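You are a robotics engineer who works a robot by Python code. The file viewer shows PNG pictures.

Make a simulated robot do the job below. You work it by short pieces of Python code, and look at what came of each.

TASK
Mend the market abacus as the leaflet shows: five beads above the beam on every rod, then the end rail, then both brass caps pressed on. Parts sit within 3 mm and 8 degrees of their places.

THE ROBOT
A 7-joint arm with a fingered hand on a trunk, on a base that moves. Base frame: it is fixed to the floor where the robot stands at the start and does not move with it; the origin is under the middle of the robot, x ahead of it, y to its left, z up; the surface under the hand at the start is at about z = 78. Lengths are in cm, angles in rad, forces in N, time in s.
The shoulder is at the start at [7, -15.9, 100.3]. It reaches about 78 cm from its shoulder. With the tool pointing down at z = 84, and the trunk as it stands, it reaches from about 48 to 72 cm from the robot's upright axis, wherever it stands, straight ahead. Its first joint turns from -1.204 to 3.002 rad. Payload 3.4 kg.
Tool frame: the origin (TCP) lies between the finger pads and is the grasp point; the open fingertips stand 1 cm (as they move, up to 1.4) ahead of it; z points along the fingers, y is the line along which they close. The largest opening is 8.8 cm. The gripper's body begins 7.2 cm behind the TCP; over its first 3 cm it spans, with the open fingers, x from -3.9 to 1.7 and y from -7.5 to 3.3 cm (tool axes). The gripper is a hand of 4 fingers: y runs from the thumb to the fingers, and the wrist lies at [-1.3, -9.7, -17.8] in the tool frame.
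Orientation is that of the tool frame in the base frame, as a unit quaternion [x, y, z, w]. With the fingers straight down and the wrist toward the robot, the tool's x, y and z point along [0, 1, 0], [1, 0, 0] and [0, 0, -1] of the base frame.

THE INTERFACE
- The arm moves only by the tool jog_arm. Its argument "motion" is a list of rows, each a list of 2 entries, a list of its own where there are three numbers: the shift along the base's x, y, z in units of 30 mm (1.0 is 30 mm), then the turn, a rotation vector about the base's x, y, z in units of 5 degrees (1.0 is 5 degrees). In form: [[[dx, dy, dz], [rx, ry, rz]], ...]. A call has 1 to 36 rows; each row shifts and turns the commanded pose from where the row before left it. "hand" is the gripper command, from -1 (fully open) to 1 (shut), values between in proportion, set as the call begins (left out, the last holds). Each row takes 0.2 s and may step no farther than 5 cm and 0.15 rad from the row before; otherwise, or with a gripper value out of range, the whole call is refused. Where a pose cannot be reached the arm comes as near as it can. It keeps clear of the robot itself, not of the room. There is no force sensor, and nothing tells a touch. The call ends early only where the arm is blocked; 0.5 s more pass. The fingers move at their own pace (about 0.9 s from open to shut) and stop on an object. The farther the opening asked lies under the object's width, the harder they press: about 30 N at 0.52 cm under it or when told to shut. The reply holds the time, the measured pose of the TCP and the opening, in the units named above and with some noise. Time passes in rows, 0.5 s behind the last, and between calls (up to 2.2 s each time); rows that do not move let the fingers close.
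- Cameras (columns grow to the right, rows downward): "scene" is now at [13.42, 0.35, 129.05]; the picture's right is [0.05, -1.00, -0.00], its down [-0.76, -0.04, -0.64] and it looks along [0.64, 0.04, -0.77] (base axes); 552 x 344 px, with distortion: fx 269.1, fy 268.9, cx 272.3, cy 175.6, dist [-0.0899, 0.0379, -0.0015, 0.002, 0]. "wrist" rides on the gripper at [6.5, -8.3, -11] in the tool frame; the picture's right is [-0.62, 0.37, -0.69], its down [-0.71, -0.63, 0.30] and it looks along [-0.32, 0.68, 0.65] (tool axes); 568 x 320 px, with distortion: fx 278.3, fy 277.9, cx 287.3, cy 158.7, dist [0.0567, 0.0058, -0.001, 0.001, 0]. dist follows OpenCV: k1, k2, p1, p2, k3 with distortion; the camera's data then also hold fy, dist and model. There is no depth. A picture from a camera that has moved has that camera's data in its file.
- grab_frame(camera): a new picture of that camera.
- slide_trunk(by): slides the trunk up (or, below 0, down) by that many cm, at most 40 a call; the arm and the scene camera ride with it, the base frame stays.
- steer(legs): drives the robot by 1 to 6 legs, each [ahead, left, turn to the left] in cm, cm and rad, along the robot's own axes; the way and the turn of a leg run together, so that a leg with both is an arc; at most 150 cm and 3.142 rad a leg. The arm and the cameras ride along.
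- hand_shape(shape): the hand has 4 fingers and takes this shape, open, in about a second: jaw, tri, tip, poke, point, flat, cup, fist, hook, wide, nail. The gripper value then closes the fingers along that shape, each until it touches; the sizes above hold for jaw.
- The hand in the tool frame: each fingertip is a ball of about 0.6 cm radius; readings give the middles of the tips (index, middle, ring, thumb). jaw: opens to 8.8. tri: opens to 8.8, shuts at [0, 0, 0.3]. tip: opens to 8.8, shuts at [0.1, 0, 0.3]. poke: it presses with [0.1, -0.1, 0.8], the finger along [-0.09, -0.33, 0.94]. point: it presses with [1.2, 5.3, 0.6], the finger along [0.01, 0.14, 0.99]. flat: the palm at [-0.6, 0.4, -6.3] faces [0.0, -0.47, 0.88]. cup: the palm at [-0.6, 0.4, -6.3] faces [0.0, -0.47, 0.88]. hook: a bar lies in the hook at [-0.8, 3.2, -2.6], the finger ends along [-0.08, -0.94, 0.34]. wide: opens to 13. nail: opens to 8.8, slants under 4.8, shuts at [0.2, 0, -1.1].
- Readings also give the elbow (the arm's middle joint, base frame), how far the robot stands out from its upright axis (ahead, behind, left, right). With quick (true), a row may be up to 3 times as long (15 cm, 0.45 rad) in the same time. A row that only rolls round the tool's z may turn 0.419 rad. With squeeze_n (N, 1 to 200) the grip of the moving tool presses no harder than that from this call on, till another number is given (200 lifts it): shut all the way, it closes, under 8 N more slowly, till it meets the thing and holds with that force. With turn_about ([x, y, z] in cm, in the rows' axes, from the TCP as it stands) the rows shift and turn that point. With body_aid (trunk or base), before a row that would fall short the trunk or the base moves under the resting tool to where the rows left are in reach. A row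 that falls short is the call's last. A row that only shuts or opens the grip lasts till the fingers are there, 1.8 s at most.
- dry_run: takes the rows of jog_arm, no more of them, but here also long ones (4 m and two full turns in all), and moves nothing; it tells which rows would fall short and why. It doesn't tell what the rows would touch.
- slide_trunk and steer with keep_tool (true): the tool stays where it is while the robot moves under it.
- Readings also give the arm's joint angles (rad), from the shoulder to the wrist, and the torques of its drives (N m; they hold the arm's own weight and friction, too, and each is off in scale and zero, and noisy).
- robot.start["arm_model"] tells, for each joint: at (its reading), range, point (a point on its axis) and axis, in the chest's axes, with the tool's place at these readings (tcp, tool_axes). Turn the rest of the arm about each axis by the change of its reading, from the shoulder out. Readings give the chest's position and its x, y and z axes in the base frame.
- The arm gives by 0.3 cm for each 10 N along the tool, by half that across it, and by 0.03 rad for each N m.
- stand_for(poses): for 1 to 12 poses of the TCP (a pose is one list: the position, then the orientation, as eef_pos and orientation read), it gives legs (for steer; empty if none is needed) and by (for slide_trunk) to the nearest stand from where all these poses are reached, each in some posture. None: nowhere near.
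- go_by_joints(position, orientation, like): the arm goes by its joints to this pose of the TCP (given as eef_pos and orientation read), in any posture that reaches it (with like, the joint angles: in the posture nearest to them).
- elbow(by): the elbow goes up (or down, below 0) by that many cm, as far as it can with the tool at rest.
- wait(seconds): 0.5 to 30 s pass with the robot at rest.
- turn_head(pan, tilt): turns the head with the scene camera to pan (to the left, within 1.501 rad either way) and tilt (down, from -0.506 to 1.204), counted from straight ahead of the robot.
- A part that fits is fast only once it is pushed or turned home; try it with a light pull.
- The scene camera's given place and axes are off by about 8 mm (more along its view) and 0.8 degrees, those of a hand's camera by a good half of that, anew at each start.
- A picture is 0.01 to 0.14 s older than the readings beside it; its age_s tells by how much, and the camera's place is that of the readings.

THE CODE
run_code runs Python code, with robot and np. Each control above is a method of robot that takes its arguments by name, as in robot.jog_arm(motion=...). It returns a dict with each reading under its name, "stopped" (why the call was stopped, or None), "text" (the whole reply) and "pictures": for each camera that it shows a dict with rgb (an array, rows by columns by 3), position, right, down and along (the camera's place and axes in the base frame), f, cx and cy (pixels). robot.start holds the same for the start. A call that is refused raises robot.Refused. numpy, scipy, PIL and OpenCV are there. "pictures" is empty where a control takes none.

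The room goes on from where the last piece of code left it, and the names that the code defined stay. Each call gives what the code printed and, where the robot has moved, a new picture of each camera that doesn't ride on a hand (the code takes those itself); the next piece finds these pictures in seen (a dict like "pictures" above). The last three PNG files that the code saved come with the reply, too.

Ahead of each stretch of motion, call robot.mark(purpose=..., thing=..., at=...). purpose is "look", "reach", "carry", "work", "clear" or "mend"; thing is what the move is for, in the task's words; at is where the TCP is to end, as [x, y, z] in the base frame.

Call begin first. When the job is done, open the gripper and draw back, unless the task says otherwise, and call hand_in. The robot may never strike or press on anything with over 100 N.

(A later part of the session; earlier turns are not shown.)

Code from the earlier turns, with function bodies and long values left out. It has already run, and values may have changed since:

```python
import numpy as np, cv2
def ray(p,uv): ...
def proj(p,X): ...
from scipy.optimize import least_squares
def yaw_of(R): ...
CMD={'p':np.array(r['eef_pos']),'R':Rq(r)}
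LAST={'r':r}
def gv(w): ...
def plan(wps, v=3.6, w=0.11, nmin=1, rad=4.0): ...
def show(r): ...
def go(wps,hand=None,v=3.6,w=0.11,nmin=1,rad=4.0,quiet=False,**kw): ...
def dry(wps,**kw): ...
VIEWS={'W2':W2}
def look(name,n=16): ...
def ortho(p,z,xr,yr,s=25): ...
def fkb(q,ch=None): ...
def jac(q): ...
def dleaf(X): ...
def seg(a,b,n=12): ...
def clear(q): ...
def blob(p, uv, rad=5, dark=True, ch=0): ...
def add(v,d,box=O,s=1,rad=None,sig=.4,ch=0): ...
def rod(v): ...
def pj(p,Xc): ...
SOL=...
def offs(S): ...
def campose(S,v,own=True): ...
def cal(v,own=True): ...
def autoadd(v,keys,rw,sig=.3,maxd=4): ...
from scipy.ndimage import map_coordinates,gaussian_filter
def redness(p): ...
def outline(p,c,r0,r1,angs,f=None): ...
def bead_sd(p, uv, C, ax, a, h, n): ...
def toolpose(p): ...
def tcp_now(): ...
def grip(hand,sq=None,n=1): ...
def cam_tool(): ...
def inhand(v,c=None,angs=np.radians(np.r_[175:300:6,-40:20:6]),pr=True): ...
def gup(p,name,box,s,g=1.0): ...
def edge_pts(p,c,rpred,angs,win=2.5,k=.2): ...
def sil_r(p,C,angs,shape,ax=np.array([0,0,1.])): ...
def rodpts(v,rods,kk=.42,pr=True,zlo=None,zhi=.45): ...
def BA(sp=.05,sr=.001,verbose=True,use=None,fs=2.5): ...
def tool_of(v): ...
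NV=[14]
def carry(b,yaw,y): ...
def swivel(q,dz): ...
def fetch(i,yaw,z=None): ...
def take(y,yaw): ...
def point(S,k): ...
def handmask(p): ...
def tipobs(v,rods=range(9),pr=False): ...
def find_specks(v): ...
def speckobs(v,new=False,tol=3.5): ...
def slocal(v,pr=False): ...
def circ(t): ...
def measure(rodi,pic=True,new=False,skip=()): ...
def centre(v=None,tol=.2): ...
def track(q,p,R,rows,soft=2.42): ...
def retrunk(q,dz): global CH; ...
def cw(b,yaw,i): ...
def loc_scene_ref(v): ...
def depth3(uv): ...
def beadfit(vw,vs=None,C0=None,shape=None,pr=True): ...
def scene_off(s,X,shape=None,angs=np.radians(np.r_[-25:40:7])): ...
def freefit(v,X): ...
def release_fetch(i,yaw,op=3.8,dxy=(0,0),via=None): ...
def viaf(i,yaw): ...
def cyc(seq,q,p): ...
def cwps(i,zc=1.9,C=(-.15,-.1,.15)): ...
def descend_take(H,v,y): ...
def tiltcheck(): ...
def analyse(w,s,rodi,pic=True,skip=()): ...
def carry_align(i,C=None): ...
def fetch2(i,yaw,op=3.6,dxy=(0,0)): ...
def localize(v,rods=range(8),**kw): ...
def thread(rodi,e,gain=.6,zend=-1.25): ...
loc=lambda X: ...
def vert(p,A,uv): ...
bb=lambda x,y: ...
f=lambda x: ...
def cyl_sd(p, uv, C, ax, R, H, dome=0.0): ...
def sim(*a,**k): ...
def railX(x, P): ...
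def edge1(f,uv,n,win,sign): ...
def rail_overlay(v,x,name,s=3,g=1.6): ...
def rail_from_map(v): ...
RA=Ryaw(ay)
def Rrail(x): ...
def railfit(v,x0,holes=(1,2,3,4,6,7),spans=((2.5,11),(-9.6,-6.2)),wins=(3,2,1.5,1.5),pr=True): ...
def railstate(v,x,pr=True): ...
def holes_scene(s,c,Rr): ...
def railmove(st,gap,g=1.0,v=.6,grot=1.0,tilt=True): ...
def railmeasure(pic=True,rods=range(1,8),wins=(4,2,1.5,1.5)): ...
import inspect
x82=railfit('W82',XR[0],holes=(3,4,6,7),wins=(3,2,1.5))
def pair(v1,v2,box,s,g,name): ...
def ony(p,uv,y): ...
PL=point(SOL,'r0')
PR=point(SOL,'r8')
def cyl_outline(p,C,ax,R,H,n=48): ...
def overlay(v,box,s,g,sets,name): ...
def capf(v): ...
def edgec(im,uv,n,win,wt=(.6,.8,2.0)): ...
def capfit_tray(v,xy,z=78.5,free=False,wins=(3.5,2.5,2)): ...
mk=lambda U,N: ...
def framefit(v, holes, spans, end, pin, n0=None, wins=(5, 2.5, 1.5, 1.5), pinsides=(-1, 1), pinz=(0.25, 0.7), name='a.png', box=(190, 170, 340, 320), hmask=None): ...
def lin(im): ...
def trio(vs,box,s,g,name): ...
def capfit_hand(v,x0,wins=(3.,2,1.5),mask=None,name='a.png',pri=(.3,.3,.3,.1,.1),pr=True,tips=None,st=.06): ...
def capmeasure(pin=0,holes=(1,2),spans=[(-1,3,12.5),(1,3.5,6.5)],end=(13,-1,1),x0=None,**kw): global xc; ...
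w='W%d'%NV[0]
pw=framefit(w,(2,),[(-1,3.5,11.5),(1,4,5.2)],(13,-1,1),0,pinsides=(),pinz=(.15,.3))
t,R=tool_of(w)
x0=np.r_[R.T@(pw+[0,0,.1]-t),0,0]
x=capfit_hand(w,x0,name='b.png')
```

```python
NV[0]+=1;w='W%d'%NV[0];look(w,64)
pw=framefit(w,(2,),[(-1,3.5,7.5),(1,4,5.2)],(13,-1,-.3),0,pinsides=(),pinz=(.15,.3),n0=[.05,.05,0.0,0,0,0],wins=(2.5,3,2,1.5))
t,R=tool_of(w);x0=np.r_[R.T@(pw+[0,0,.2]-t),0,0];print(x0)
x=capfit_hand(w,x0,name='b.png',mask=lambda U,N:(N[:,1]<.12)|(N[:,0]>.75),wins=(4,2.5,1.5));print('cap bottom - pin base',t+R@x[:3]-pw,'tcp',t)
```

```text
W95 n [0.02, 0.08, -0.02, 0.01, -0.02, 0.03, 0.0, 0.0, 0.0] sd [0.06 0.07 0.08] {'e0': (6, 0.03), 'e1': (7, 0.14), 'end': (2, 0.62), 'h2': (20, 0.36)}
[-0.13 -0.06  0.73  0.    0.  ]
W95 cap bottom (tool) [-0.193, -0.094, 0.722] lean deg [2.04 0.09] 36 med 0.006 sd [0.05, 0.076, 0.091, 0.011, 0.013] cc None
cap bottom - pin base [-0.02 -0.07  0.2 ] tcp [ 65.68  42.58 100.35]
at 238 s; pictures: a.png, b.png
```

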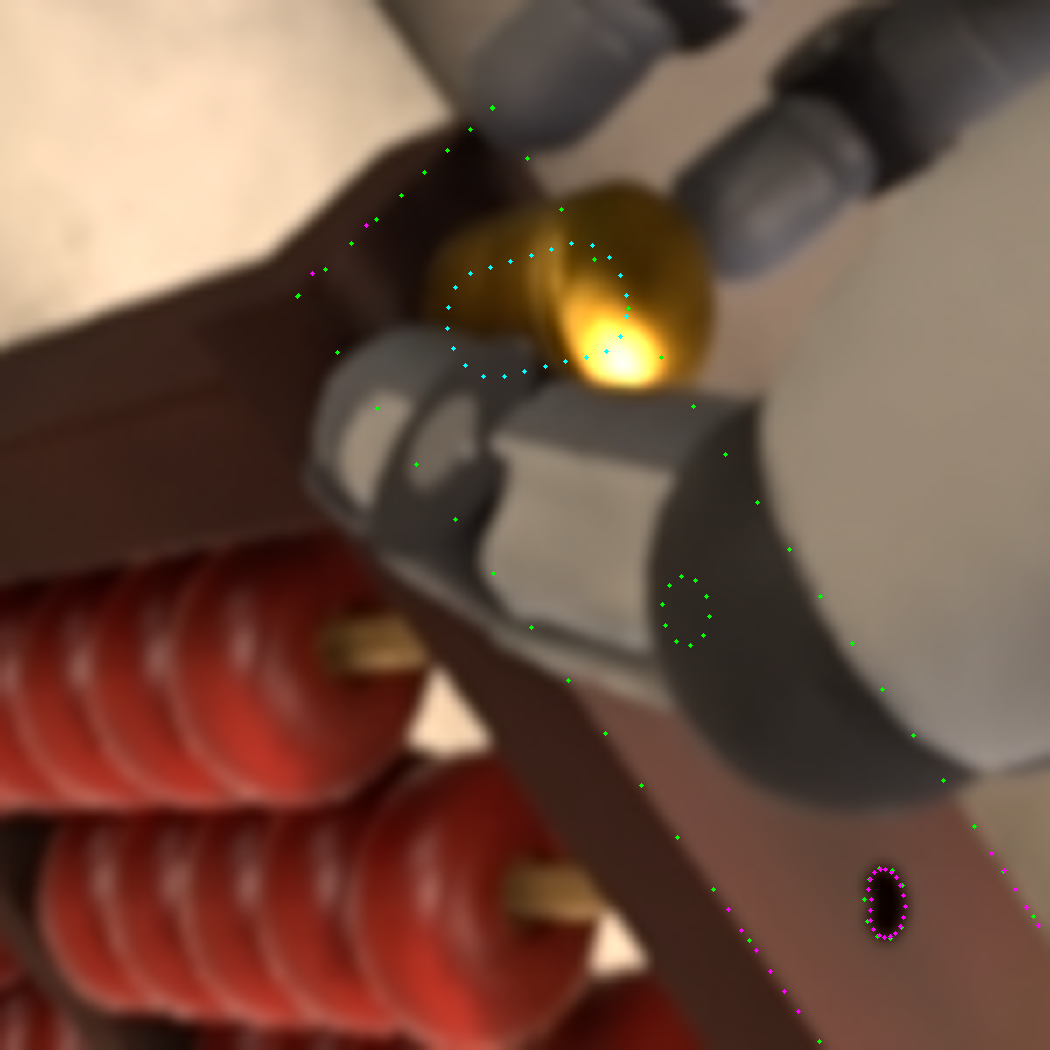

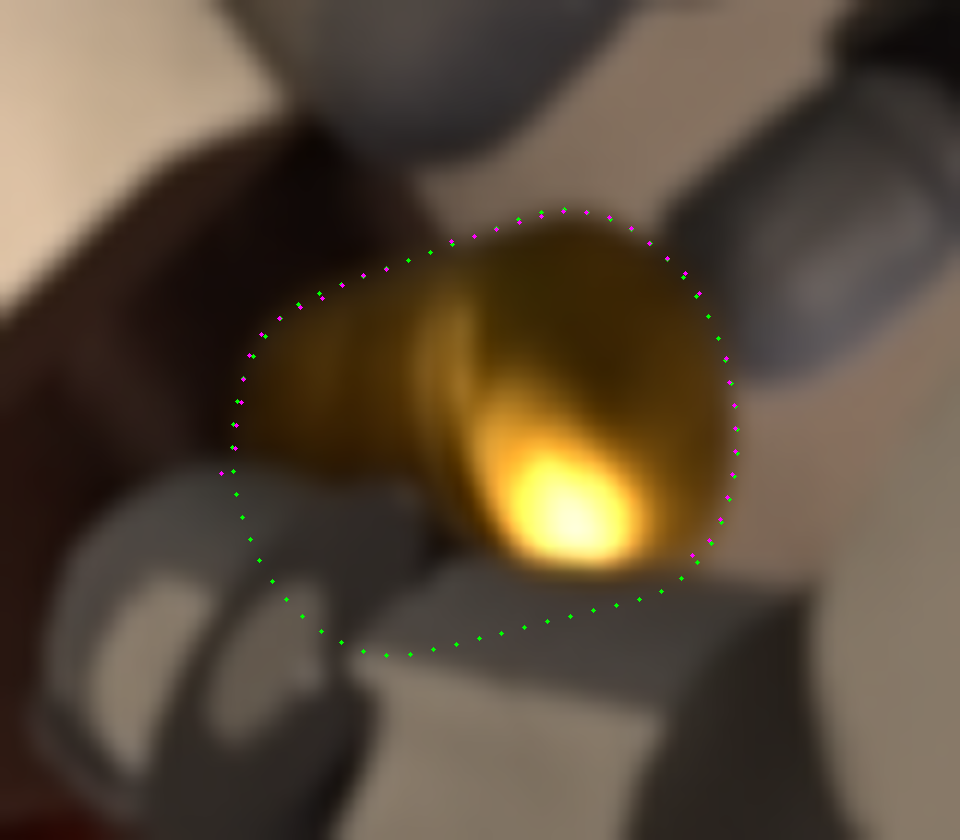

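```python
def force(v,ref):
    r1=VIEWS[v]['r'] if isinstance(v,str) else v;t0=np.mean([VIEWS[k]['r']['joint torques'] for k in ref],0)
    J=jac(np.array(r1['joint angles']))[:3]/100;dt=np.array(r1['joint torques'])-t0;w=1/np.array([.7,.7,.4,.35,.15,.15,.1])
    return -np.linalg.lstsq(J.T*w[:,None],dt*w,rcond=None)[0]
for v in['W90','W91','W92','W93','W94']: print(v,force(v,['W90','W91','W94']))
for v in['W79','W80','W82','W84']: print(v,force(v,['W78','W79','W83']))
print(jac(np.array(LAST['r']['joint angles']))[:3])
```

```text
W90 [-0.29 -0.18  0.07]
W91 [ 0.01 -0.13  0.04]
W92 [0.11 0.14 4.03]
W93 [-2.95  0.86  7.01]
W94 [ 0.28  0.32 -0.12]
W79 [ 0.14 -0.41  0.23]
W80 [ 0.04 -1.01  7.45]
W82 [ 0.53 -1.22 11.92]
W84 [ 1.17 -1.59  7.21]
[[ 15.65  37.81  -2.36 -29.7  -16.61   3.26   0.46]
 [ 11.56 -49.56  17.51  22.63   5.91  19.14   3.09]
 [ 61.67  -0.09  27.73   0.6   -7.7    4.96   0.77]]
at 238 s; pictures: none, as the robot has not moved
```

```python
def rail_thick(v,x,ss):
    ct=cam_tool();im=VIEWS[v]['rgbf'];il=100*(np.maximum(im,0)/100)**1.5;out=[]
    for s in ss:
        P=lambda s,z:proj(ct,railX(x,[s,-1.21,z]))[0]
        uv=P(s,1.35);t=P(s+.1,1.35)-uv;n=np.array([t[1],-t[0]])/np.linalg.norm(t);k=(P(s,1.45)-uv)@n/.1;n*=np.sign(k);k=abs(k)
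        e=edgec(il,uv,n,3,(1,1,1))
        if e and e[1]>4: out.append((s,1.35+(e[0]-uv)@n/k,e[1]))
    return np.array(out)
x76=railfit('W76',[-0.15,-0.06,-0.26,*np.radians([2.3,1.5,.6])]);x76b=x76.copy();x76b[3]-=np.radians(1.3)
for xx in(x76,x76b):
    o=rail_thick('W76',xx,np.arange(1,13,.4));print(o[:,1].round(2),o[:,2].round(0))
p=cal('W76');C0=np.r_[(PL[:2]+PR[:2])/2,97.94];W=lambda P:np.atleast_2d(P)@RA.T+C0
sets=[]
for hw,c in[(1.2,(0,255,0)),(1.0,(0,255,255))]:
    M=[[11.8+a,b,0] for a in np.linspace(-hw,hw,9) for b in(-hw,hw)]+[[11.8+b,a,0] for a in np.linspace(-hw,hw,9) for b in(-hw,hw)]+[[11.8+a,b,z] for a,b in[(-hw,-hw),(-hw,hw),(hw,-hw)] for z in np.arange(0,8,.5)]
    sets.append((proj(p,W(M)),c))
overlay('W76',np.array([0,0,130,150]),7,3.5,sets,'a.png')
p=cal('W89');sets=[]
for zz,c in[(99.42,(0,255,0)),(97.94,(0,255,255))]:
    C0=np.r_[(PL[:2]+PR[:2])/2,zz];hw=1.2
    M=[[11.8+a,-hw,0] for a in np.linspace(-hw,hw,9)]+[[11.8+hw,a,0] for a in np.linspace(-hw,hw,9)]+([[11.8+a,b,z] for a,b in[(-hw,-hw),(hw,hw),(hw,-hw)] for z in np.arange(0,16,1)] if zz<99 else [])
    sets.append((proj(p,W(M)),c))
overlay('W89b',np.array([110,180,250,270]),8,3.0,sets,'b.png');gup(VIEWS['W89b'],'c.png',(110,180,250,270),8,3.5)
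```

```text
W76 centre [-0.15 -0.06 -0.26] roll,pitch,yaw [2.31 1.52 0.59] [0.006, 1.224] {'e0+1': (28, 0.12), 'e0-1': (29, 0.09), 'e1+1': (8, 0.08), 'e1-1': (3, 0.02), 'h1': (20, 0.17), 'h2': (20, 0.11), 'h3': (20, 0.19), 'h4': (20, 0.2), 'h6': (18, 0.6), 'h7': (15, 0.33)}
[1.34 1.31 1.32 1.32 1.31 1.32 1.32 1.31 1.32 1.31 1.32 1.33 1.32 1.34 1.32 1.32 1.32 1.32 1.32 1.34 1.33 1.33 1.36 1.35 1.33 1.33 1.33 1.33] [38. 90. 87. 84. 79. 80. 66. 62. 81. 74. 74. 78. 74. 26. 82. 77. 83. 82. 81. 20. 73. 69. 42.  5. 18. 25. 54. 44.]
[1.36 1.34 1.35 1.34 1.34 1.35 1.35 1.33 1.34 1.34 1.34 1.35 1.35 1.36 1.35 1.34 1.35 1.34 1.35 1.36 1.35 1.35 1.37 1.36 1.35 1.35 1.36 1.36] [35. 91. 87. 84. 78. 81. 64. 64. 81. 74. 74. 78. 74. 25. 82. 77. 83. 82. 81. 20. 73. 69. 49.  5. 17. 24. 52. 47.]
at 238 s; pictures: a.png, b.png, c.png
```

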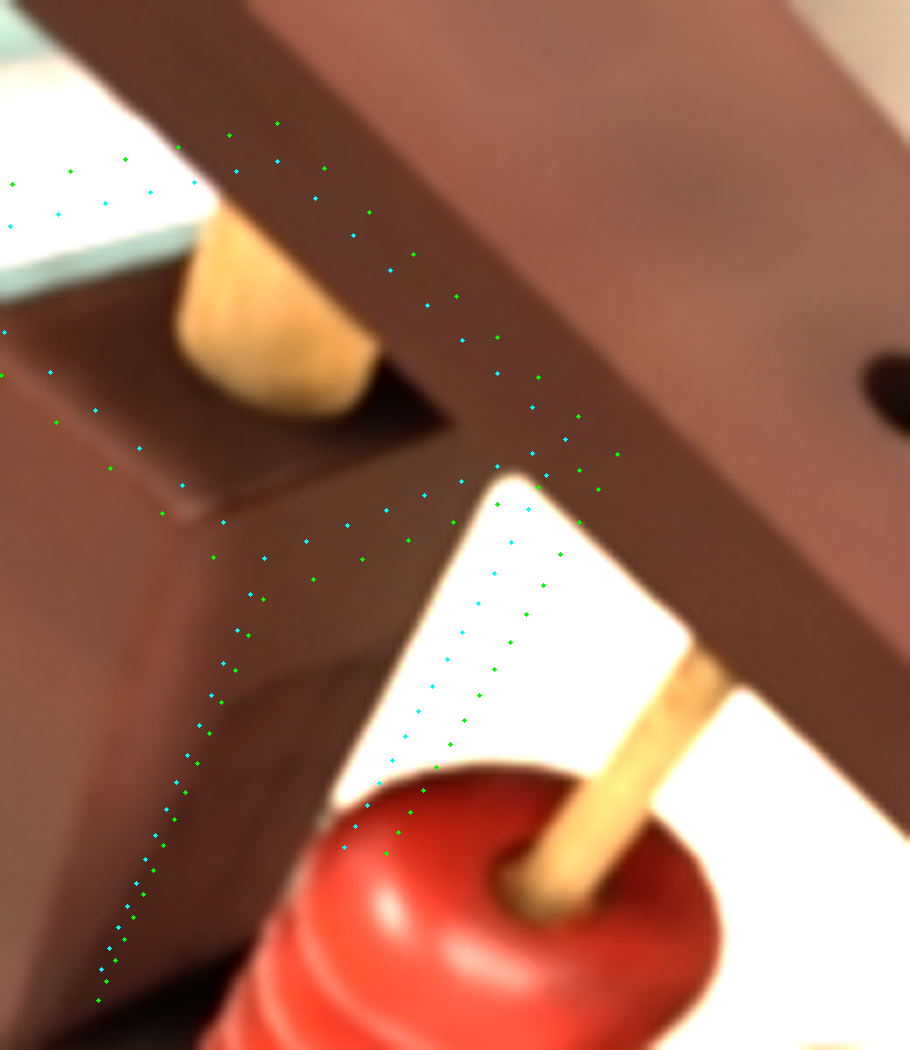

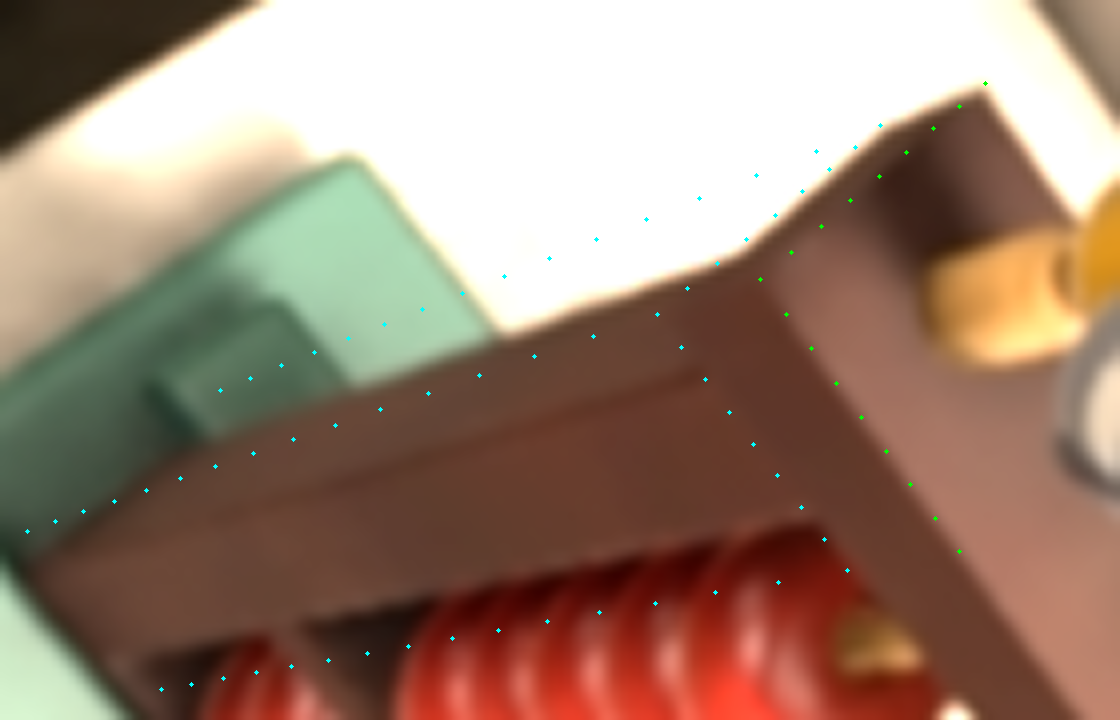

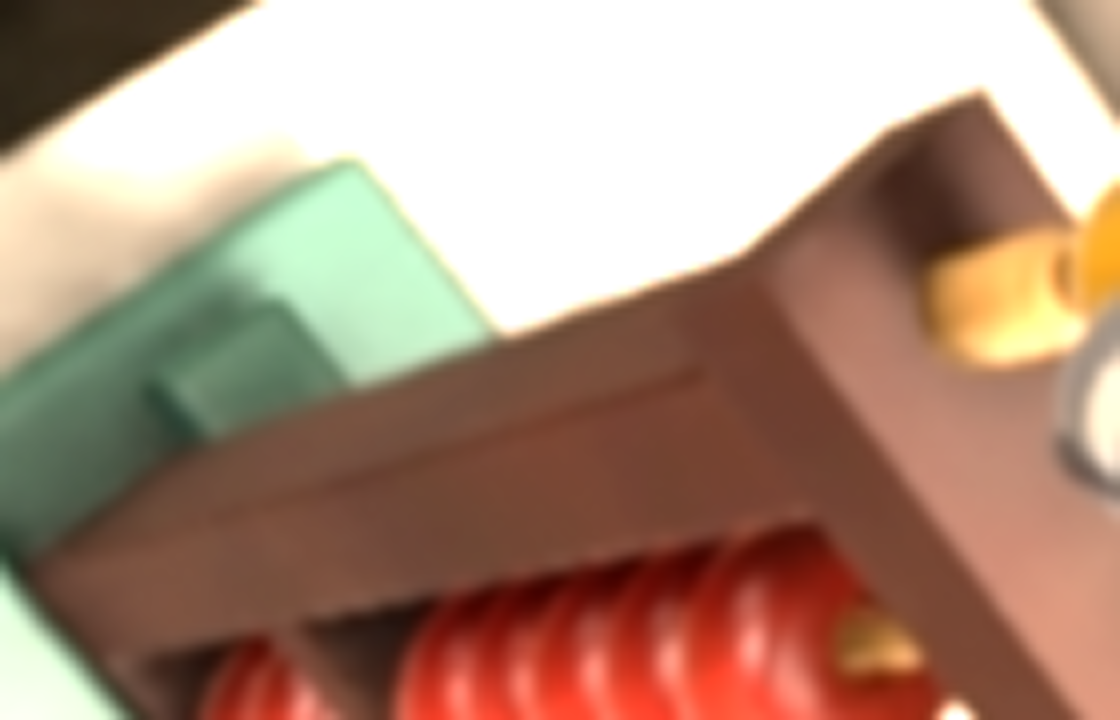

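```python
import types
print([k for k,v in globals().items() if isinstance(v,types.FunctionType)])
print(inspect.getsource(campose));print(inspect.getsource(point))
print(SOL['bz'],SOL['ab'],SOL['rail'],SOL['sp'],SOL['lean'])
gup(VIEWS['W76'],'a.png',(0,0,300,320),3,2.6);gup(VIEWS['W81'],'b.png',(0,0,300,320),3,2.6)
```

```text
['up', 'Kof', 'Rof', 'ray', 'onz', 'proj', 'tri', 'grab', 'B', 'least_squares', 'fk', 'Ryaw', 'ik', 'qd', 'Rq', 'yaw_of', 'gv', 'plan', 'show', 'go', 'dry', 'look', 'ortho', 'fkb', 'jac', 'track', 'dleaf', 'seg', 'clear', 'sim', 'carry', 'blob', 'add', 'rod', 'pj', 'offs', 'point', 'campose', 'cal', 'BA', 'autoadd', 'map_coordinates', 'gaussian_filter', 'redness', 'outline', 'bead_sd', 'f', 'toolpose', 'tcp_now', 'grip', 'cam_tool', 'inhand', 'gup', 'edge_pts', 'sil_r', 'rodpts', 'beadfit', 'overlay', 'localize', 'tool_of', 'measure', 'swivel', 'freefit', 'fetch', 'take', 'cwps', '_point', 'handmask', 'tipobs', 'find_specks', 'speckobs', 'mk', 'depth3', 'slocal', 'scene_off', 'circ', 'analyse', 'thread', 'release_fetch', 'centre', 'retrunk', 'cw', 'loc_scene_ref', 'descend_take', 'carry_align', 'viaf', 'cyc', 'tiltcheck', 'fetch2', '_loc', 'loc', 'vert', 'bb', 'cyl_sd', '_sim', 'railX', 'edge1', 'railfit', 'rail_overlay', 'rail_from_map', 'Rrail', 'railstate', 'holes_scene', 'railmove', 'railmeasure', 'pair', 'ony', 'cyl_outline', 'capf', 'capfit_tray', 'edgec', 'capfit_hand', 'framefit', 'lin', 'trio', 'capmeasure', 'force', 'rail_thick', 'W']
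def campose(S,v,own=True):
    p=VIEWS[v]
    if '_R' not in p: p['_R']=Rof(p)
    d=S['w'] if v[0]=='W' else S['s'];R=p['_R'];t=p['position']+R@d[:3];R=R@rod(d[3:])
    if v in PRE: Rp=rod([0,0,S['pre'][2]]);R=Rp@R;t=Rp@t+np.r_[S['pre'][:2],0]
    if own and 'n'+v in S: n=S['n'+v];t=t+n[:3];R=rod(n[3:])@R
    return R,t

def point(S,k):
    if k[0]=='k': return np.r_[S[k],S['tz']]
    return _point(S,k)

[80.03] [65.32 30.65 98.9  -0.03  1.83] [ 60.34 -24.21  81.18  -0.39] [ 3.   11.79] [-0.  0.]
at 238 s; pictures: a.png, b.png
```

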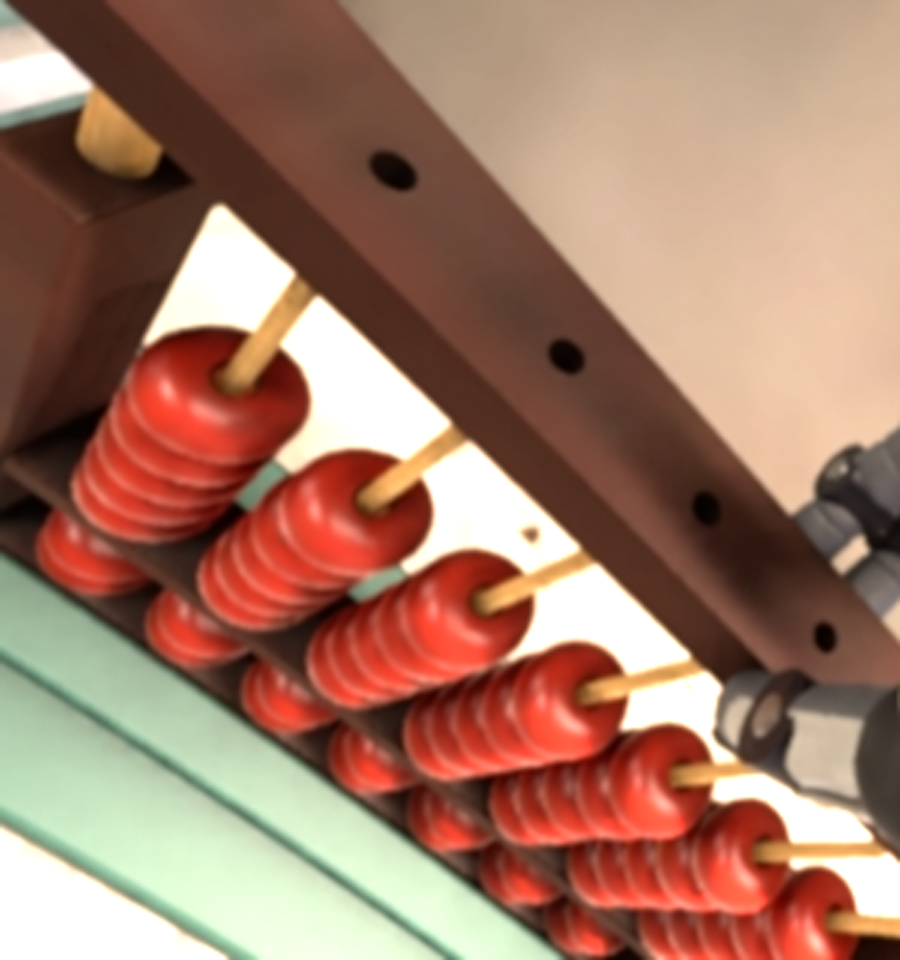

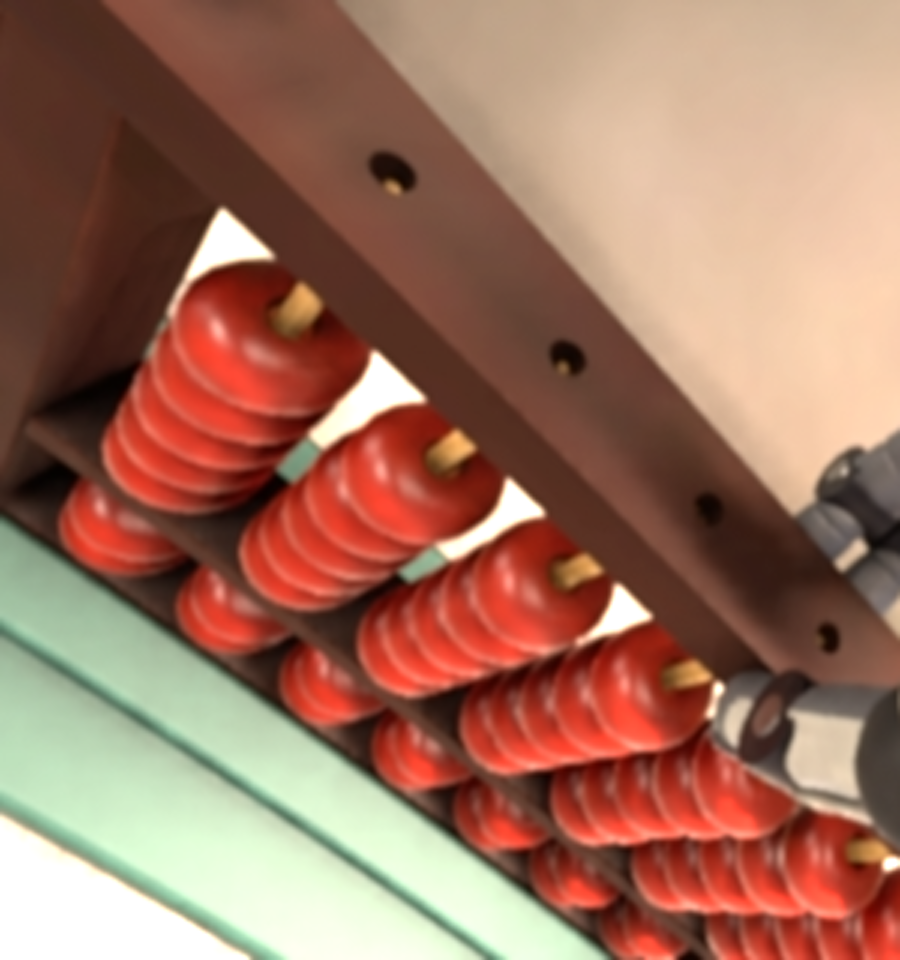

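```python
p=cal('W76')
for k,uv in[(1,(232,378)),(2,(370,498)),(3,(485,600)),(4,(588,690))]:
    T=point(SOL,'r%d'%k);d=ray(p,np.array(uv)/3)[0];s=((T[:2]-p['position'][:2])@d[:2])/(d[:2]@d[:2]);print(k,p['position']+s*d,T)
```

```text
1 [65.56 39.67 94.81] [65.57 39.64 98.9 ]
2 [65.48 36.64 94.81] [65.49 36.64 98.9 ]
3 [65.41 33.67 94.81] [65.4  33.65 98.9 ]
4 [65.35 30.68 94.89] [65.32 30.65 98.9 ]
at 238 s; pictures: none, as the robot has not moved
```

```python
RODS=np.array([point(SOL,'r%d'%k)[:2] for k in range(1,8)])
def stack_hit(p,uv,ztop=95.15,pitch=1.36,a=1.2,n=2.6):
    d=ray(p,uv);o=p['position'];t=np.full(len(d),12.);hit=np.zeros(len(d),bool)
    for it in range(150):
        X=o+t[:,None]*d;rr=np.linalg.norm(X[:,None,:2]-RODS[None],axis=2).min(1);i=np.clip(np.round((ztop-pitch/2-X[:,2])/pitch),0,4);z=X[:,2]-(ztop-pitch/2-i*pitch)
        g=((rr/a)**n+(np.abs(z)/(pitch/2))**n)**(1/n);s=(g-1)*pitch/2*.9;t=t+np.minimum(s,1)
    return X,(np.abs(s)<.02)&(t<32)
def gray(v): im=VIEWS[v]['rgbf'];return (im[...,0]*1.0).astype(np.float32)
from scipy.ndimage import gaussian_filter as gf
def register(v0,v1,n0=None,X=None):
    p0=cal(v0);uu,vv=np.meshgrid(np.arange(15,240,1.),np.arange(100,290,1.));uv=np.c_[uu.ravel(),vv.ravel()]
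    if X is None: X=stack_hit(p0,uv)
    Xs,ok=X;im=VIEWS[v0]['rgbf'];hp=lambda g:gf(np.log(g+8),.8)-gf(np.log(g+8),3);I0=hp(gray(v0));I1=hp(gray(v1))
    ii=uv[:,::-1].astype(int);a=I0[ii[:,0],ii[:,1]];ok=ok&(Xs[:,1]>32)
    SOL['n'+v1]=np.zeros(6) if n0 is None else n0;u1=proj(cal(v1),Xs);ok&=(u1[:,1]-u1[:,0]*.93>12)&(u1[:,1]<315)
    P=Xs[ok];a=a[ok]
    def res(z):
        SOL['n'+v1]=z;R,t=campose(SOL,v1);u=pj(VIEWS[v1],(P-t)@R);return np.r_[(map_coordinates(I1,[u[:,1],u[:,0]],order=1)-a)/.02,z[3:]/.002*6]
    r_=least_squares(res,SOL['n'+v1].copy(),loss='soft_l1',x_scale=[1,1,1,.05,.05,.05],diff_step=None);res(r_.x)
    print(v1,len(P),'n',np.round(r_.x*[1,1,1,57.3,57.3,57.3],2),'rms',np.sqrt(np.mean(r_.fun**2)).round(2),'base',(a.std()/.02).round(2),'tcp',tool_of(v1)[0]);return X
print('W76',tool_of('W76')[0]);XS=None
for v in['W75','W77','W78','W79','W81','W82','W83','W84']:
    XS=register('W76',v,X=XS)
    x=railfit(v,x76 if v<'W80' else x82,holes=(1,2,3,4,6,7) if v in('W75','W77','W78','W79','W83') else (3,4,6,7),pr=False);t,R=tool_of(v);Rr=R@Rrail(x);c=t+R@x[:3]
    print('     rail top at left/mid/right',[(c+Rr@[s,0,0]).round(2).tolist() for s in(11.8,0,-11.8)])
```

```text
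W76 [ 65.38  30.72 102.15]
W75 8455 n [ 0.08  0.06  0.02  0.01 -0.02 -0.01] rms 0.06 base 4.69 tcp [ 65.38  30.72 102.15]
     rail top at left/mid/right [[65.59, 42.38, 102.41], [65.31, 30.59, 102.41], [65.03, 18.79, 102.41]]
W77 8455 n [ 0.03  0.04  0.    0.06  0.09 -0.01] rms 1.25 base 4.69 tcp [ 65.33  30.69 101.25]
     rail top at left/mid/right [[65.48, 42.33, 101.92], [65.26, 30.54, 101.5], [65.05, 18.75, 101.09]]
W78 8455 n [-0.03  0.01 -0.02  0.1   0.14 -0.04] rms 1.24 base 4.69 tcp [ 65.46  30.78 101.21]
     rail top at left/mid/right [[65.65, 42.44, 101.45], [65.38, 30.64, 101.46], [65.12, 18.85, 101.47]]
W79 7398 n [ 0.06 -0.01  0.1   0.03  0.21  0.01] rms 1.62 base 3.91 tcp [65.41 30.84 99.56]
     rail top at left/mid/right [[65.68, 42.5, 99.66], [65.33, 30.71, 99.83], [64.98, 18.91, 100.0]]
W81 7114 n [ 0.03  0.04  0.05 -0.    0.42 -0.  ] rms 1.77 base 3.69 tcp [65.37 30.86 99.12]
     rail top at left/mid/right [[65.57, 42.51, 99.48], [65.29, 30.71, 99.47], [65.0, 18.91, 99.47]]
W82 6735 n [0.09 0.05 0.22 0.08 0.37 0.19] rms 1.79 base 3.43 tcp [65.41 31.   99.  ]
     rail top at left/mid/right [[65.5, 42.52, 99.53], [65.23, 30.72, 99.5], [64.96, 18.92, 99.47]]
W83 7465 n [ 0.01 -0.01  0.21 -0.05  0.23 -0.06] rms 1.54 base 3.96 tcp [65.52 30.82 99.4 ]
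     rail top at left/mid/right [[65.7, 42.47, 100.04], [65.35, 30.67, 99.78], [65.0, 18.88, 99.52]]
W84 7097 n [ 0.01 -0.03  0.16 -0.11  0.58  0.01] rms 1.82 base 3.68 tcp [65.41 30.86 99.02]
     rail top at left/mid/right [[65.58, 42.53, 99.5], [65.28, 30.74, 99.51], [64.99, 18.94, 99.52]]
at 238 s; pictures: none, as the robot has not moved
```

```python
def linefit(views,items,z0,sig,name=None,wins=(3,2,1.5)):
    # items: (view, fn(z,s)->3D point, s values, weights)
    z=np.array(z0,float)
    for win in wins:
        O=[]
        for v,fn,ss,tag in items:
            p=cal(v);il=100*(np.maximum(VIEWS[v]['rgbf'],0)/100)**1.0
            for s in ss:
                uv=proj(p,fn(z,s))[0];t=proj(p,fn(z,s+.02))[0]-uv;n=np.array([t[1],-t[0]])/np.linalg.norm(t);e=edgec(il,uv,n,win,(1,1,1))
                if e and e[1]>.8: O.append((p,fn,s,e[0],n,tag,v))
        res=lambda y:np.r_[[(proj(p,fn(y,s))[0]-u)@n/.5 for p,fn,s,u,n,_,_ in O],(y-z0)/np.array(sig)]
        r_=least_squares(res,z,loss='cauchy');z=r_.x
    T=np.array([o[5] for o in O]);e=r_.fun[:len(O)]*.5
    print(z.round(3).tolist(),'sd',np.sqrt(np.diag(np.linalg.inv(r_.jac.T@r_.jac))).round(2),{str(t):(int((T==t).sum()),round(float(e[T==t].mean()),2)) for t in np.unique(T)})
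    return z,O
def Wp(z,a,b,h): return np.r_[PL[:2]+z[3:5]+(RA@[a,b,0])[:2],h]
p=cal('W76');vd=np.r_[PL[:2]-p['position'][:2],0]@RA;a0=np.arctan2(vd[1],vd[0])
items=[('W76',lambda z,s:Wp(z,z[5]*np.cos(s),z[5]*np.sin(s),z[0]),a0+np.pi+np.linspace(-1.3,1.3,14),'pinbase'),
 ('W76',lambda z,s:Wp(z,z[5]*np.cos(a0+1.6),z[5]*np.sin(a0+1.6),s),np.arange(98.1,98.5,.05),'pinA'),
 ('W76',lambda z,s:Wp(z,z[5]*np.cos(a0-1.6),z[5]*np.sin(a0-1.6),s),np.arange(98.1,98.5,.05),'pinB'),
 ('W76',lambda z,s:Wp(z,-z[2],z[1],s),np.arange(94.5,97,.2),'farinner'),
 ('W76',lambda z,s:Wp(z,-z[2],s,z[0]),np.arange(-.6,.3,.1),'topinner'),
 ('W76',lambda z,s:Wp(z,z[2],s,z[0]),np.arange(-.8,-.2,.1),'topouter'),
 ('W89',lambda z,s:Wp(z,z[2],z[1],s),np.arange(88,94,.4),'farouter89'),
 ('W89',lambda z,s:Wp(z,-z[2],-z[1],s),np.arange(92,97,.4),'nearinner89'),
 ('W89',lambda z,s:Wp(z,z[2],-z[1],s),np.arange(90,97,.4),'nearouter89')]
z,O=linefit(None,items,[97.94,1.0,.7,0,0,.4],[.3,.2,.2,.03,.03,.02])
M=[Wp(z,a,b,z[0]) for a in np.linspace(-z[2],z[2],7) for b in(-z[1],z[1])]+[Wp(z,a,b,z[0]) for a in(-z[2],z[2]) for b in np.linspace(-z[1],z[1],9)]+[Wp(z,a,b,h) for a in(-z[2],z[2]) for b in(-z[1],z[1]) for h in np.arange(90,98,.5)]+[Wp(z,z[5]*np.cos(s),z[5]*np.sin(s),z[0]) for s in np.linspace(0,6.28,20)]
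overlay('W76',np.array([0,0,100,130]),9,3.5,[(proj(cal('W76'),np.array(M)),(0,255,0)),([o[3] for o in O if o[6]=='W76'],(255,0,255))],'a.png')
overlay('W83',np.array([0,0,100,130]),9,3.5,[(proj(cal('W83'),np.array(M)),(0,255,0))],'b.png')
overlay('W89',np.array([110,180,250,270]),8,3.0,[(proj(cal('W89'),np.array(M)),(0,255,0)),([o[3] for o in O if o[6]=='W89'],(255,0,255))],'c.png')
```

```text
[98.123, 1.034, 0.73, -0.065, -0.041, 0.406] sd [0.02 0.02 0.01 0.01 0.01 0.  ] {'farinner': (13, -0.15), 'farouter89': (15, -0.12), 'nearinner89': (13, 0.23), 'nearouter89': (18, 0.0), 'pinA': (9, 0.06), 'pinB': (9, 0.05), 'pinbase': (14, -0.01), 'topinner': (9, 0.01)}
at 238 s; pictures: a.png, b.png, c.png
```

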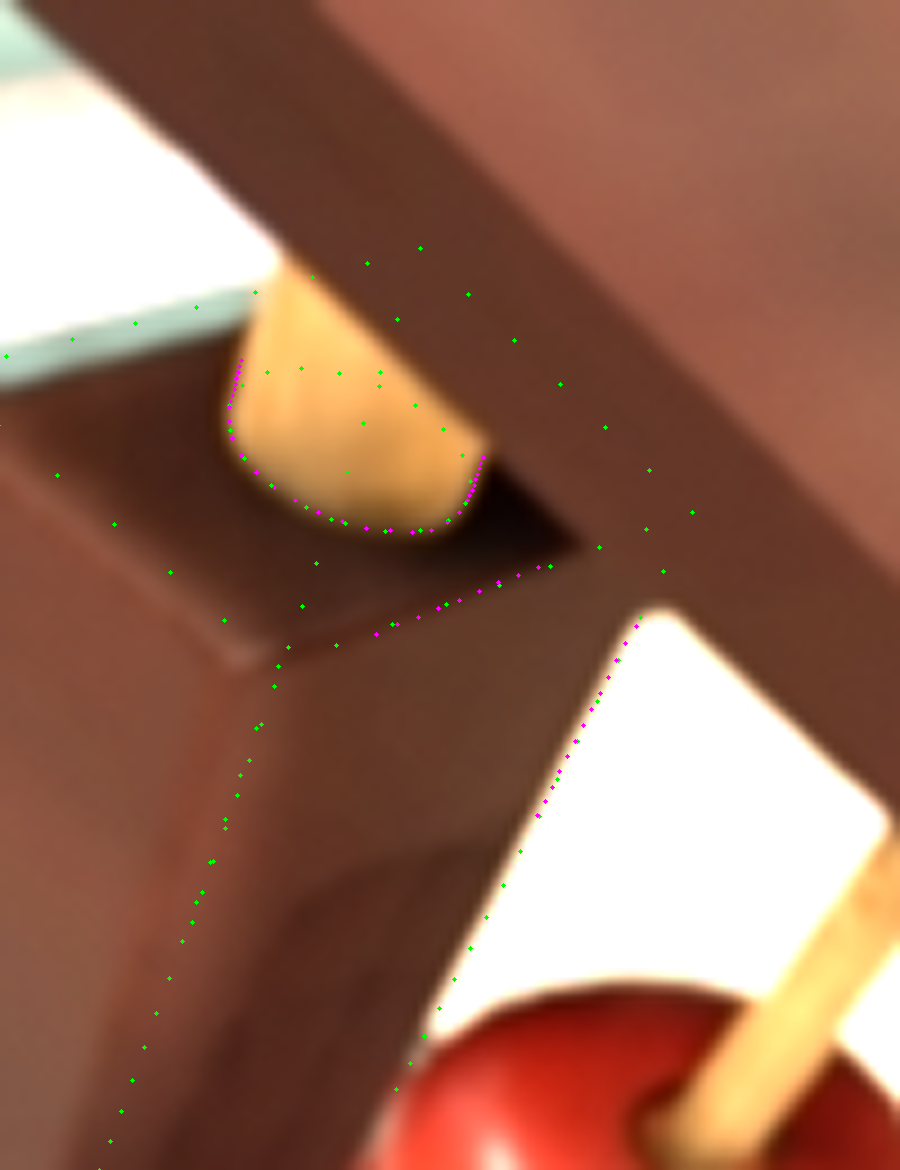

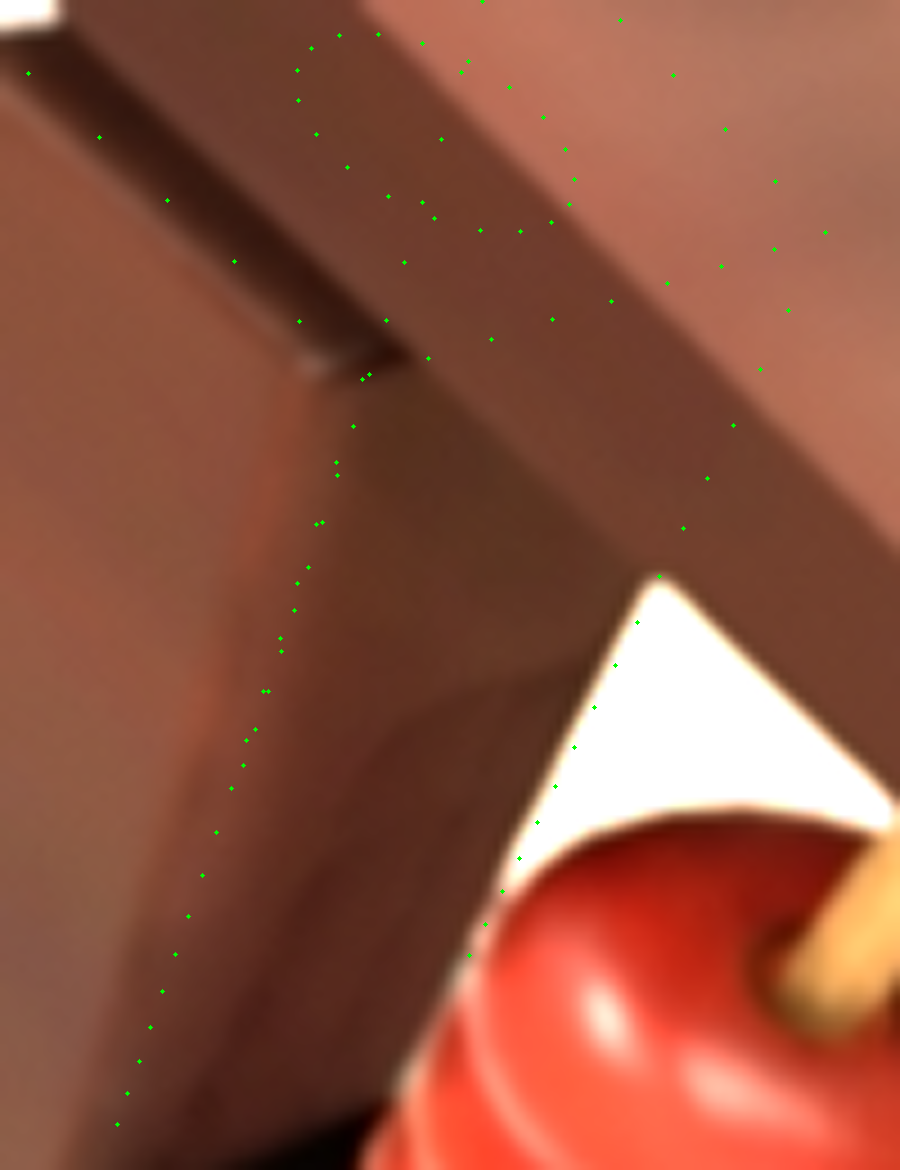

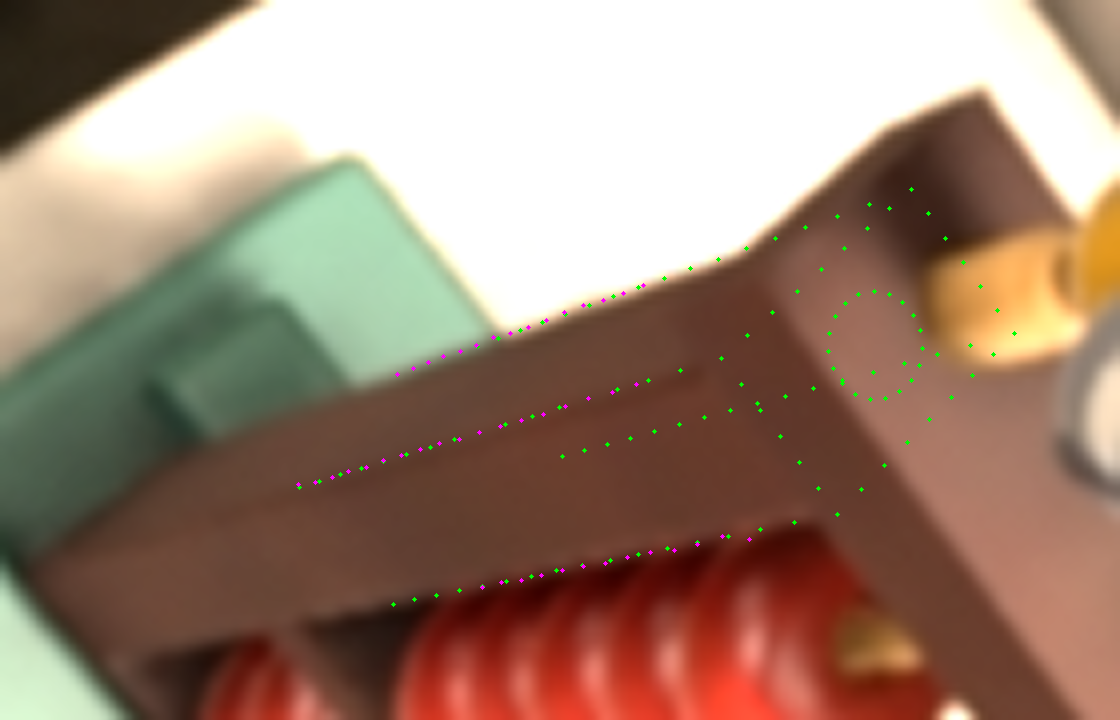

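```python
robot.mark(purpose='work',thing='brass cap',at=[65.65,42.45,101.6])
p0=CMD['p'].copy()
r=go([(p0+[-.02,-.08,1.2],CMD['R']),(p0+[-.05,-.19,2.1],CMD['R'])],v=1.2,rad=.3)
r=grip(1,15)
def capcheck(pin=0,holes=(1,2),spans=[(-1,3.5,8),(1,4,5.5)],end=(13,-1,.6),h0=.2,mask=None,**kw):
    NV[0]+=1;w='W%d'%NV[0];look(w,48)
    pw=framefit(w,holes,spans,end,pin,pinsides=(),wins=(2.5,3,2,1.5),**kw);t,R=tool_of(w)
    ct=cal(w);im=VIEWS[w]['rgbf'];il=100*(np.maximum(im,0)/100)**1.5;x=np.array([0,0,h0]);up_=np.array([0,0,1.])
    for win in(4,2.5,1.5):
        U,N=cyl_outline(ct,pw+x,up_,.8,1.4,64);k=(mask or mk)(U,N);E=[edgec(il,u,n,win) for u,n in zip(U[k],N[k])];E=np.array([e[0] for e in E if e and e[1]>1])
        r_=least_squares(lambda y:np.r_[cyl_sd(ct,E,pw+y,up_,.8,1.4)/.03,y[:2]/.02,(y[2]-h0)/.5],x,loss='cauchy');x=r_.x
    U,N=cyl_outline(ct,pw+x,up_,.8,1.4,64);c=U.mean(0).astype(int);overlay(w,np.r_[c-[45,35],c+[45,35]],11,1.8,[(U,(0,255,0)),(E,(255,0,255))],'b.png')
    print(w,'tcp',t,'cap over rail',x,len(E),'cap top in tool',R.T@(pw+x+[0,0,1.4]-t));return w
w=capcheck(mask=lambda U,N:(N[:,0]<-.1)&(N[:,1]<.2))
```

```text
t 238.9 stop None pos [65.65, 42.45, 102.42] err [-0.03 -0.01  0.04] rot err [0.16 0.01 0.3 ] w 3.02 
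   q [1.576, 0.466, 1.578, 1.054, -2.149, -1.272, 1.134] elb [43.47, 12.74, 119.79] chz 119.82 
   tq [14.7, -0.4, 4.89, -0.17, -0.18, 0.1, -0.07] tips [[0.78, 2.14, 0.4], [-0.87, 2.17, 0.34], [-2.11, -0.6, -4.67], [0.09, -2.25, 0.2]]
t 240.7 stop None pos [65.65, 42.46, 102.41] err [-0.03 -0.    0.03] rot err [ 0.09 -0.07  0.3 ] w 0.01 
   q [1.576, 0.466, 1.578, 1.052, -2.149, -1.272, 1.134] elb [43.47, 12.74, 119.79] chz 119.82 
   tq [14.24, 0.3, 4.95, 0.33, -0.21, 0.23, -0.02] tips [[0.86, 0.1, 0.28], [-0.7, 0.11, 0.17], [-2.08, -0.58, -4.77], [0.03, -0.28, 0.2]]
W96 n [-0.01, -0.06, 0.02, -0.0, -0.03, 0.01, 0.0, 0.0, 0.0] sd [0.05 0.05 0.07] {'e0': (12, 0.06), 'e1': (8, 0.2), 'end': (6, 0.28), 'h1': (17, 0.18), 'h2': (16, 0.23)}
W96 tcp [ 65.61  42.36 102.59] cap over rail [-0.   -0.05  0.31] 17 cap top in tool [0.02 0.04 1.46]
at 241 s; pictures: scene, a.png, b.png
```

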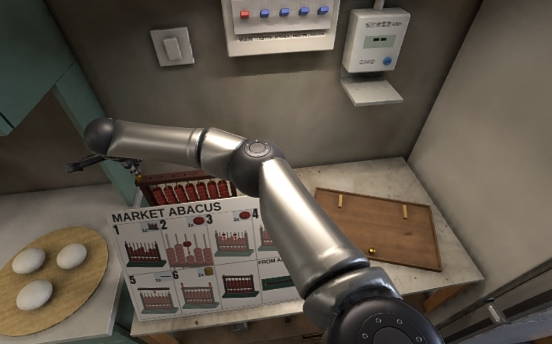

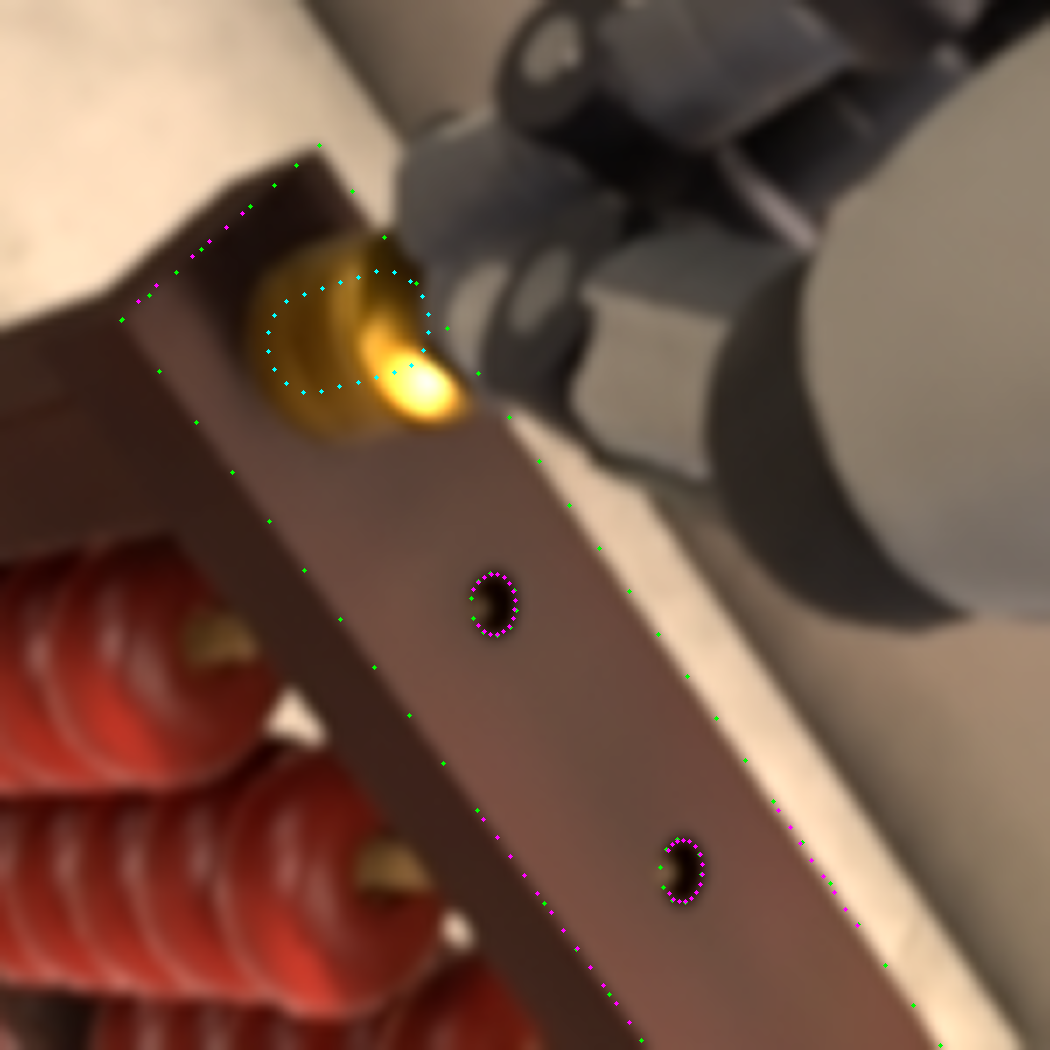

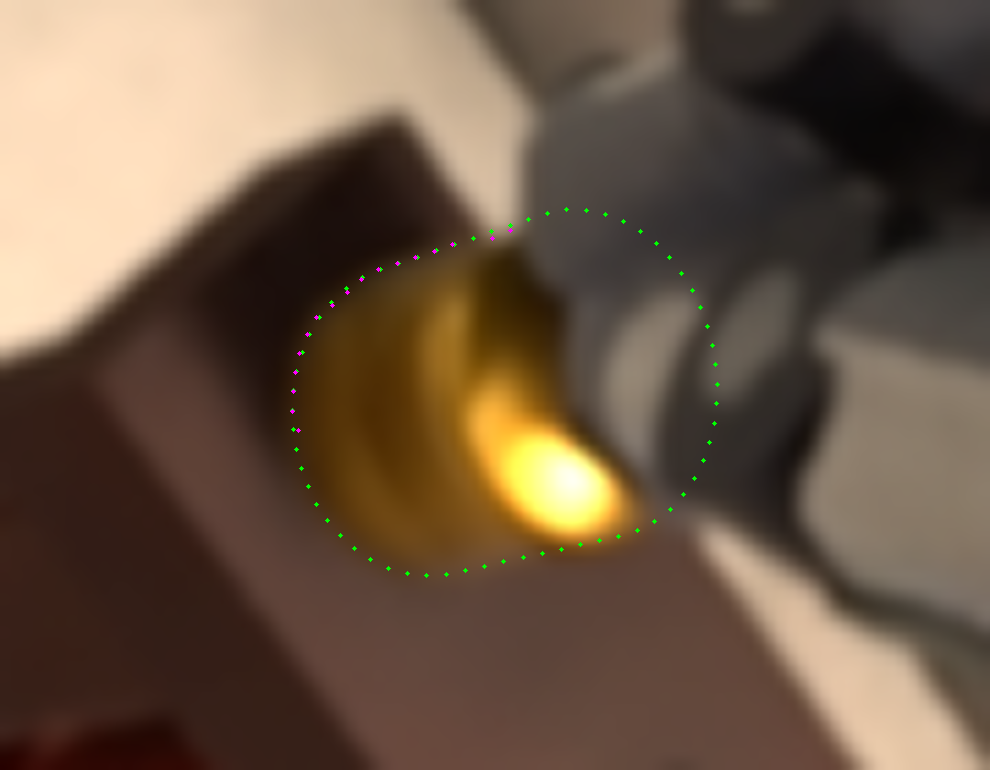

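```python
p0=CMD['p'].copy()
r=go([(p0+[.1,0,-.45],CMD['R']),(p0+[.1,0,-1.75],CMD['R'])],v=.35,rad=.1)
mkl=lambda U,N:(N[:,0]<-.1)
w=capcheck(mask=mkl,h0=.15);print('force',force(w,['W90','W91','W94','W96']))
```

```text
t 242.8 stop None pos [65.42, 42.91, 101.79] err [-0.36  0.45  1.16] rot err [ 0.67 -0.27  0.23] w 0.01 
   q [1.564, 0.457, 1.564, 1.04, -2.154, -1.243, 1.15] elb [43.64, 13.25, 119.4] chz 119.94 
   tq [4.06, 1.66, -0.86, -0.78, 1.02, -1.65, -0.38] tips [[0.73, 0.03, 0.34], [-0.89, -0.4, 0.05], [-1.99, -0.35, -5.53], [-0.06, 0.35, 0.01]]
W97 n [0.07, -0.03, -0.09, 0.1, 0.02, -0.26, 0.0, 0.0, 0.0] sd [0.09 0.11 0.13] {'e1': (8, 0.16), 'h1': (10, 0.67), 'h2': (9, 0.58)}
W97 tcp [ 65.42  42.55 101.65] cap over rail [ 0.    0.04 -0.2 ] 12 cap top in tool [-0.11  0.2   1.03]
force [ 1.74  5.6  15.82]
at 243 s; pictures: scene, a.png, b.png
```

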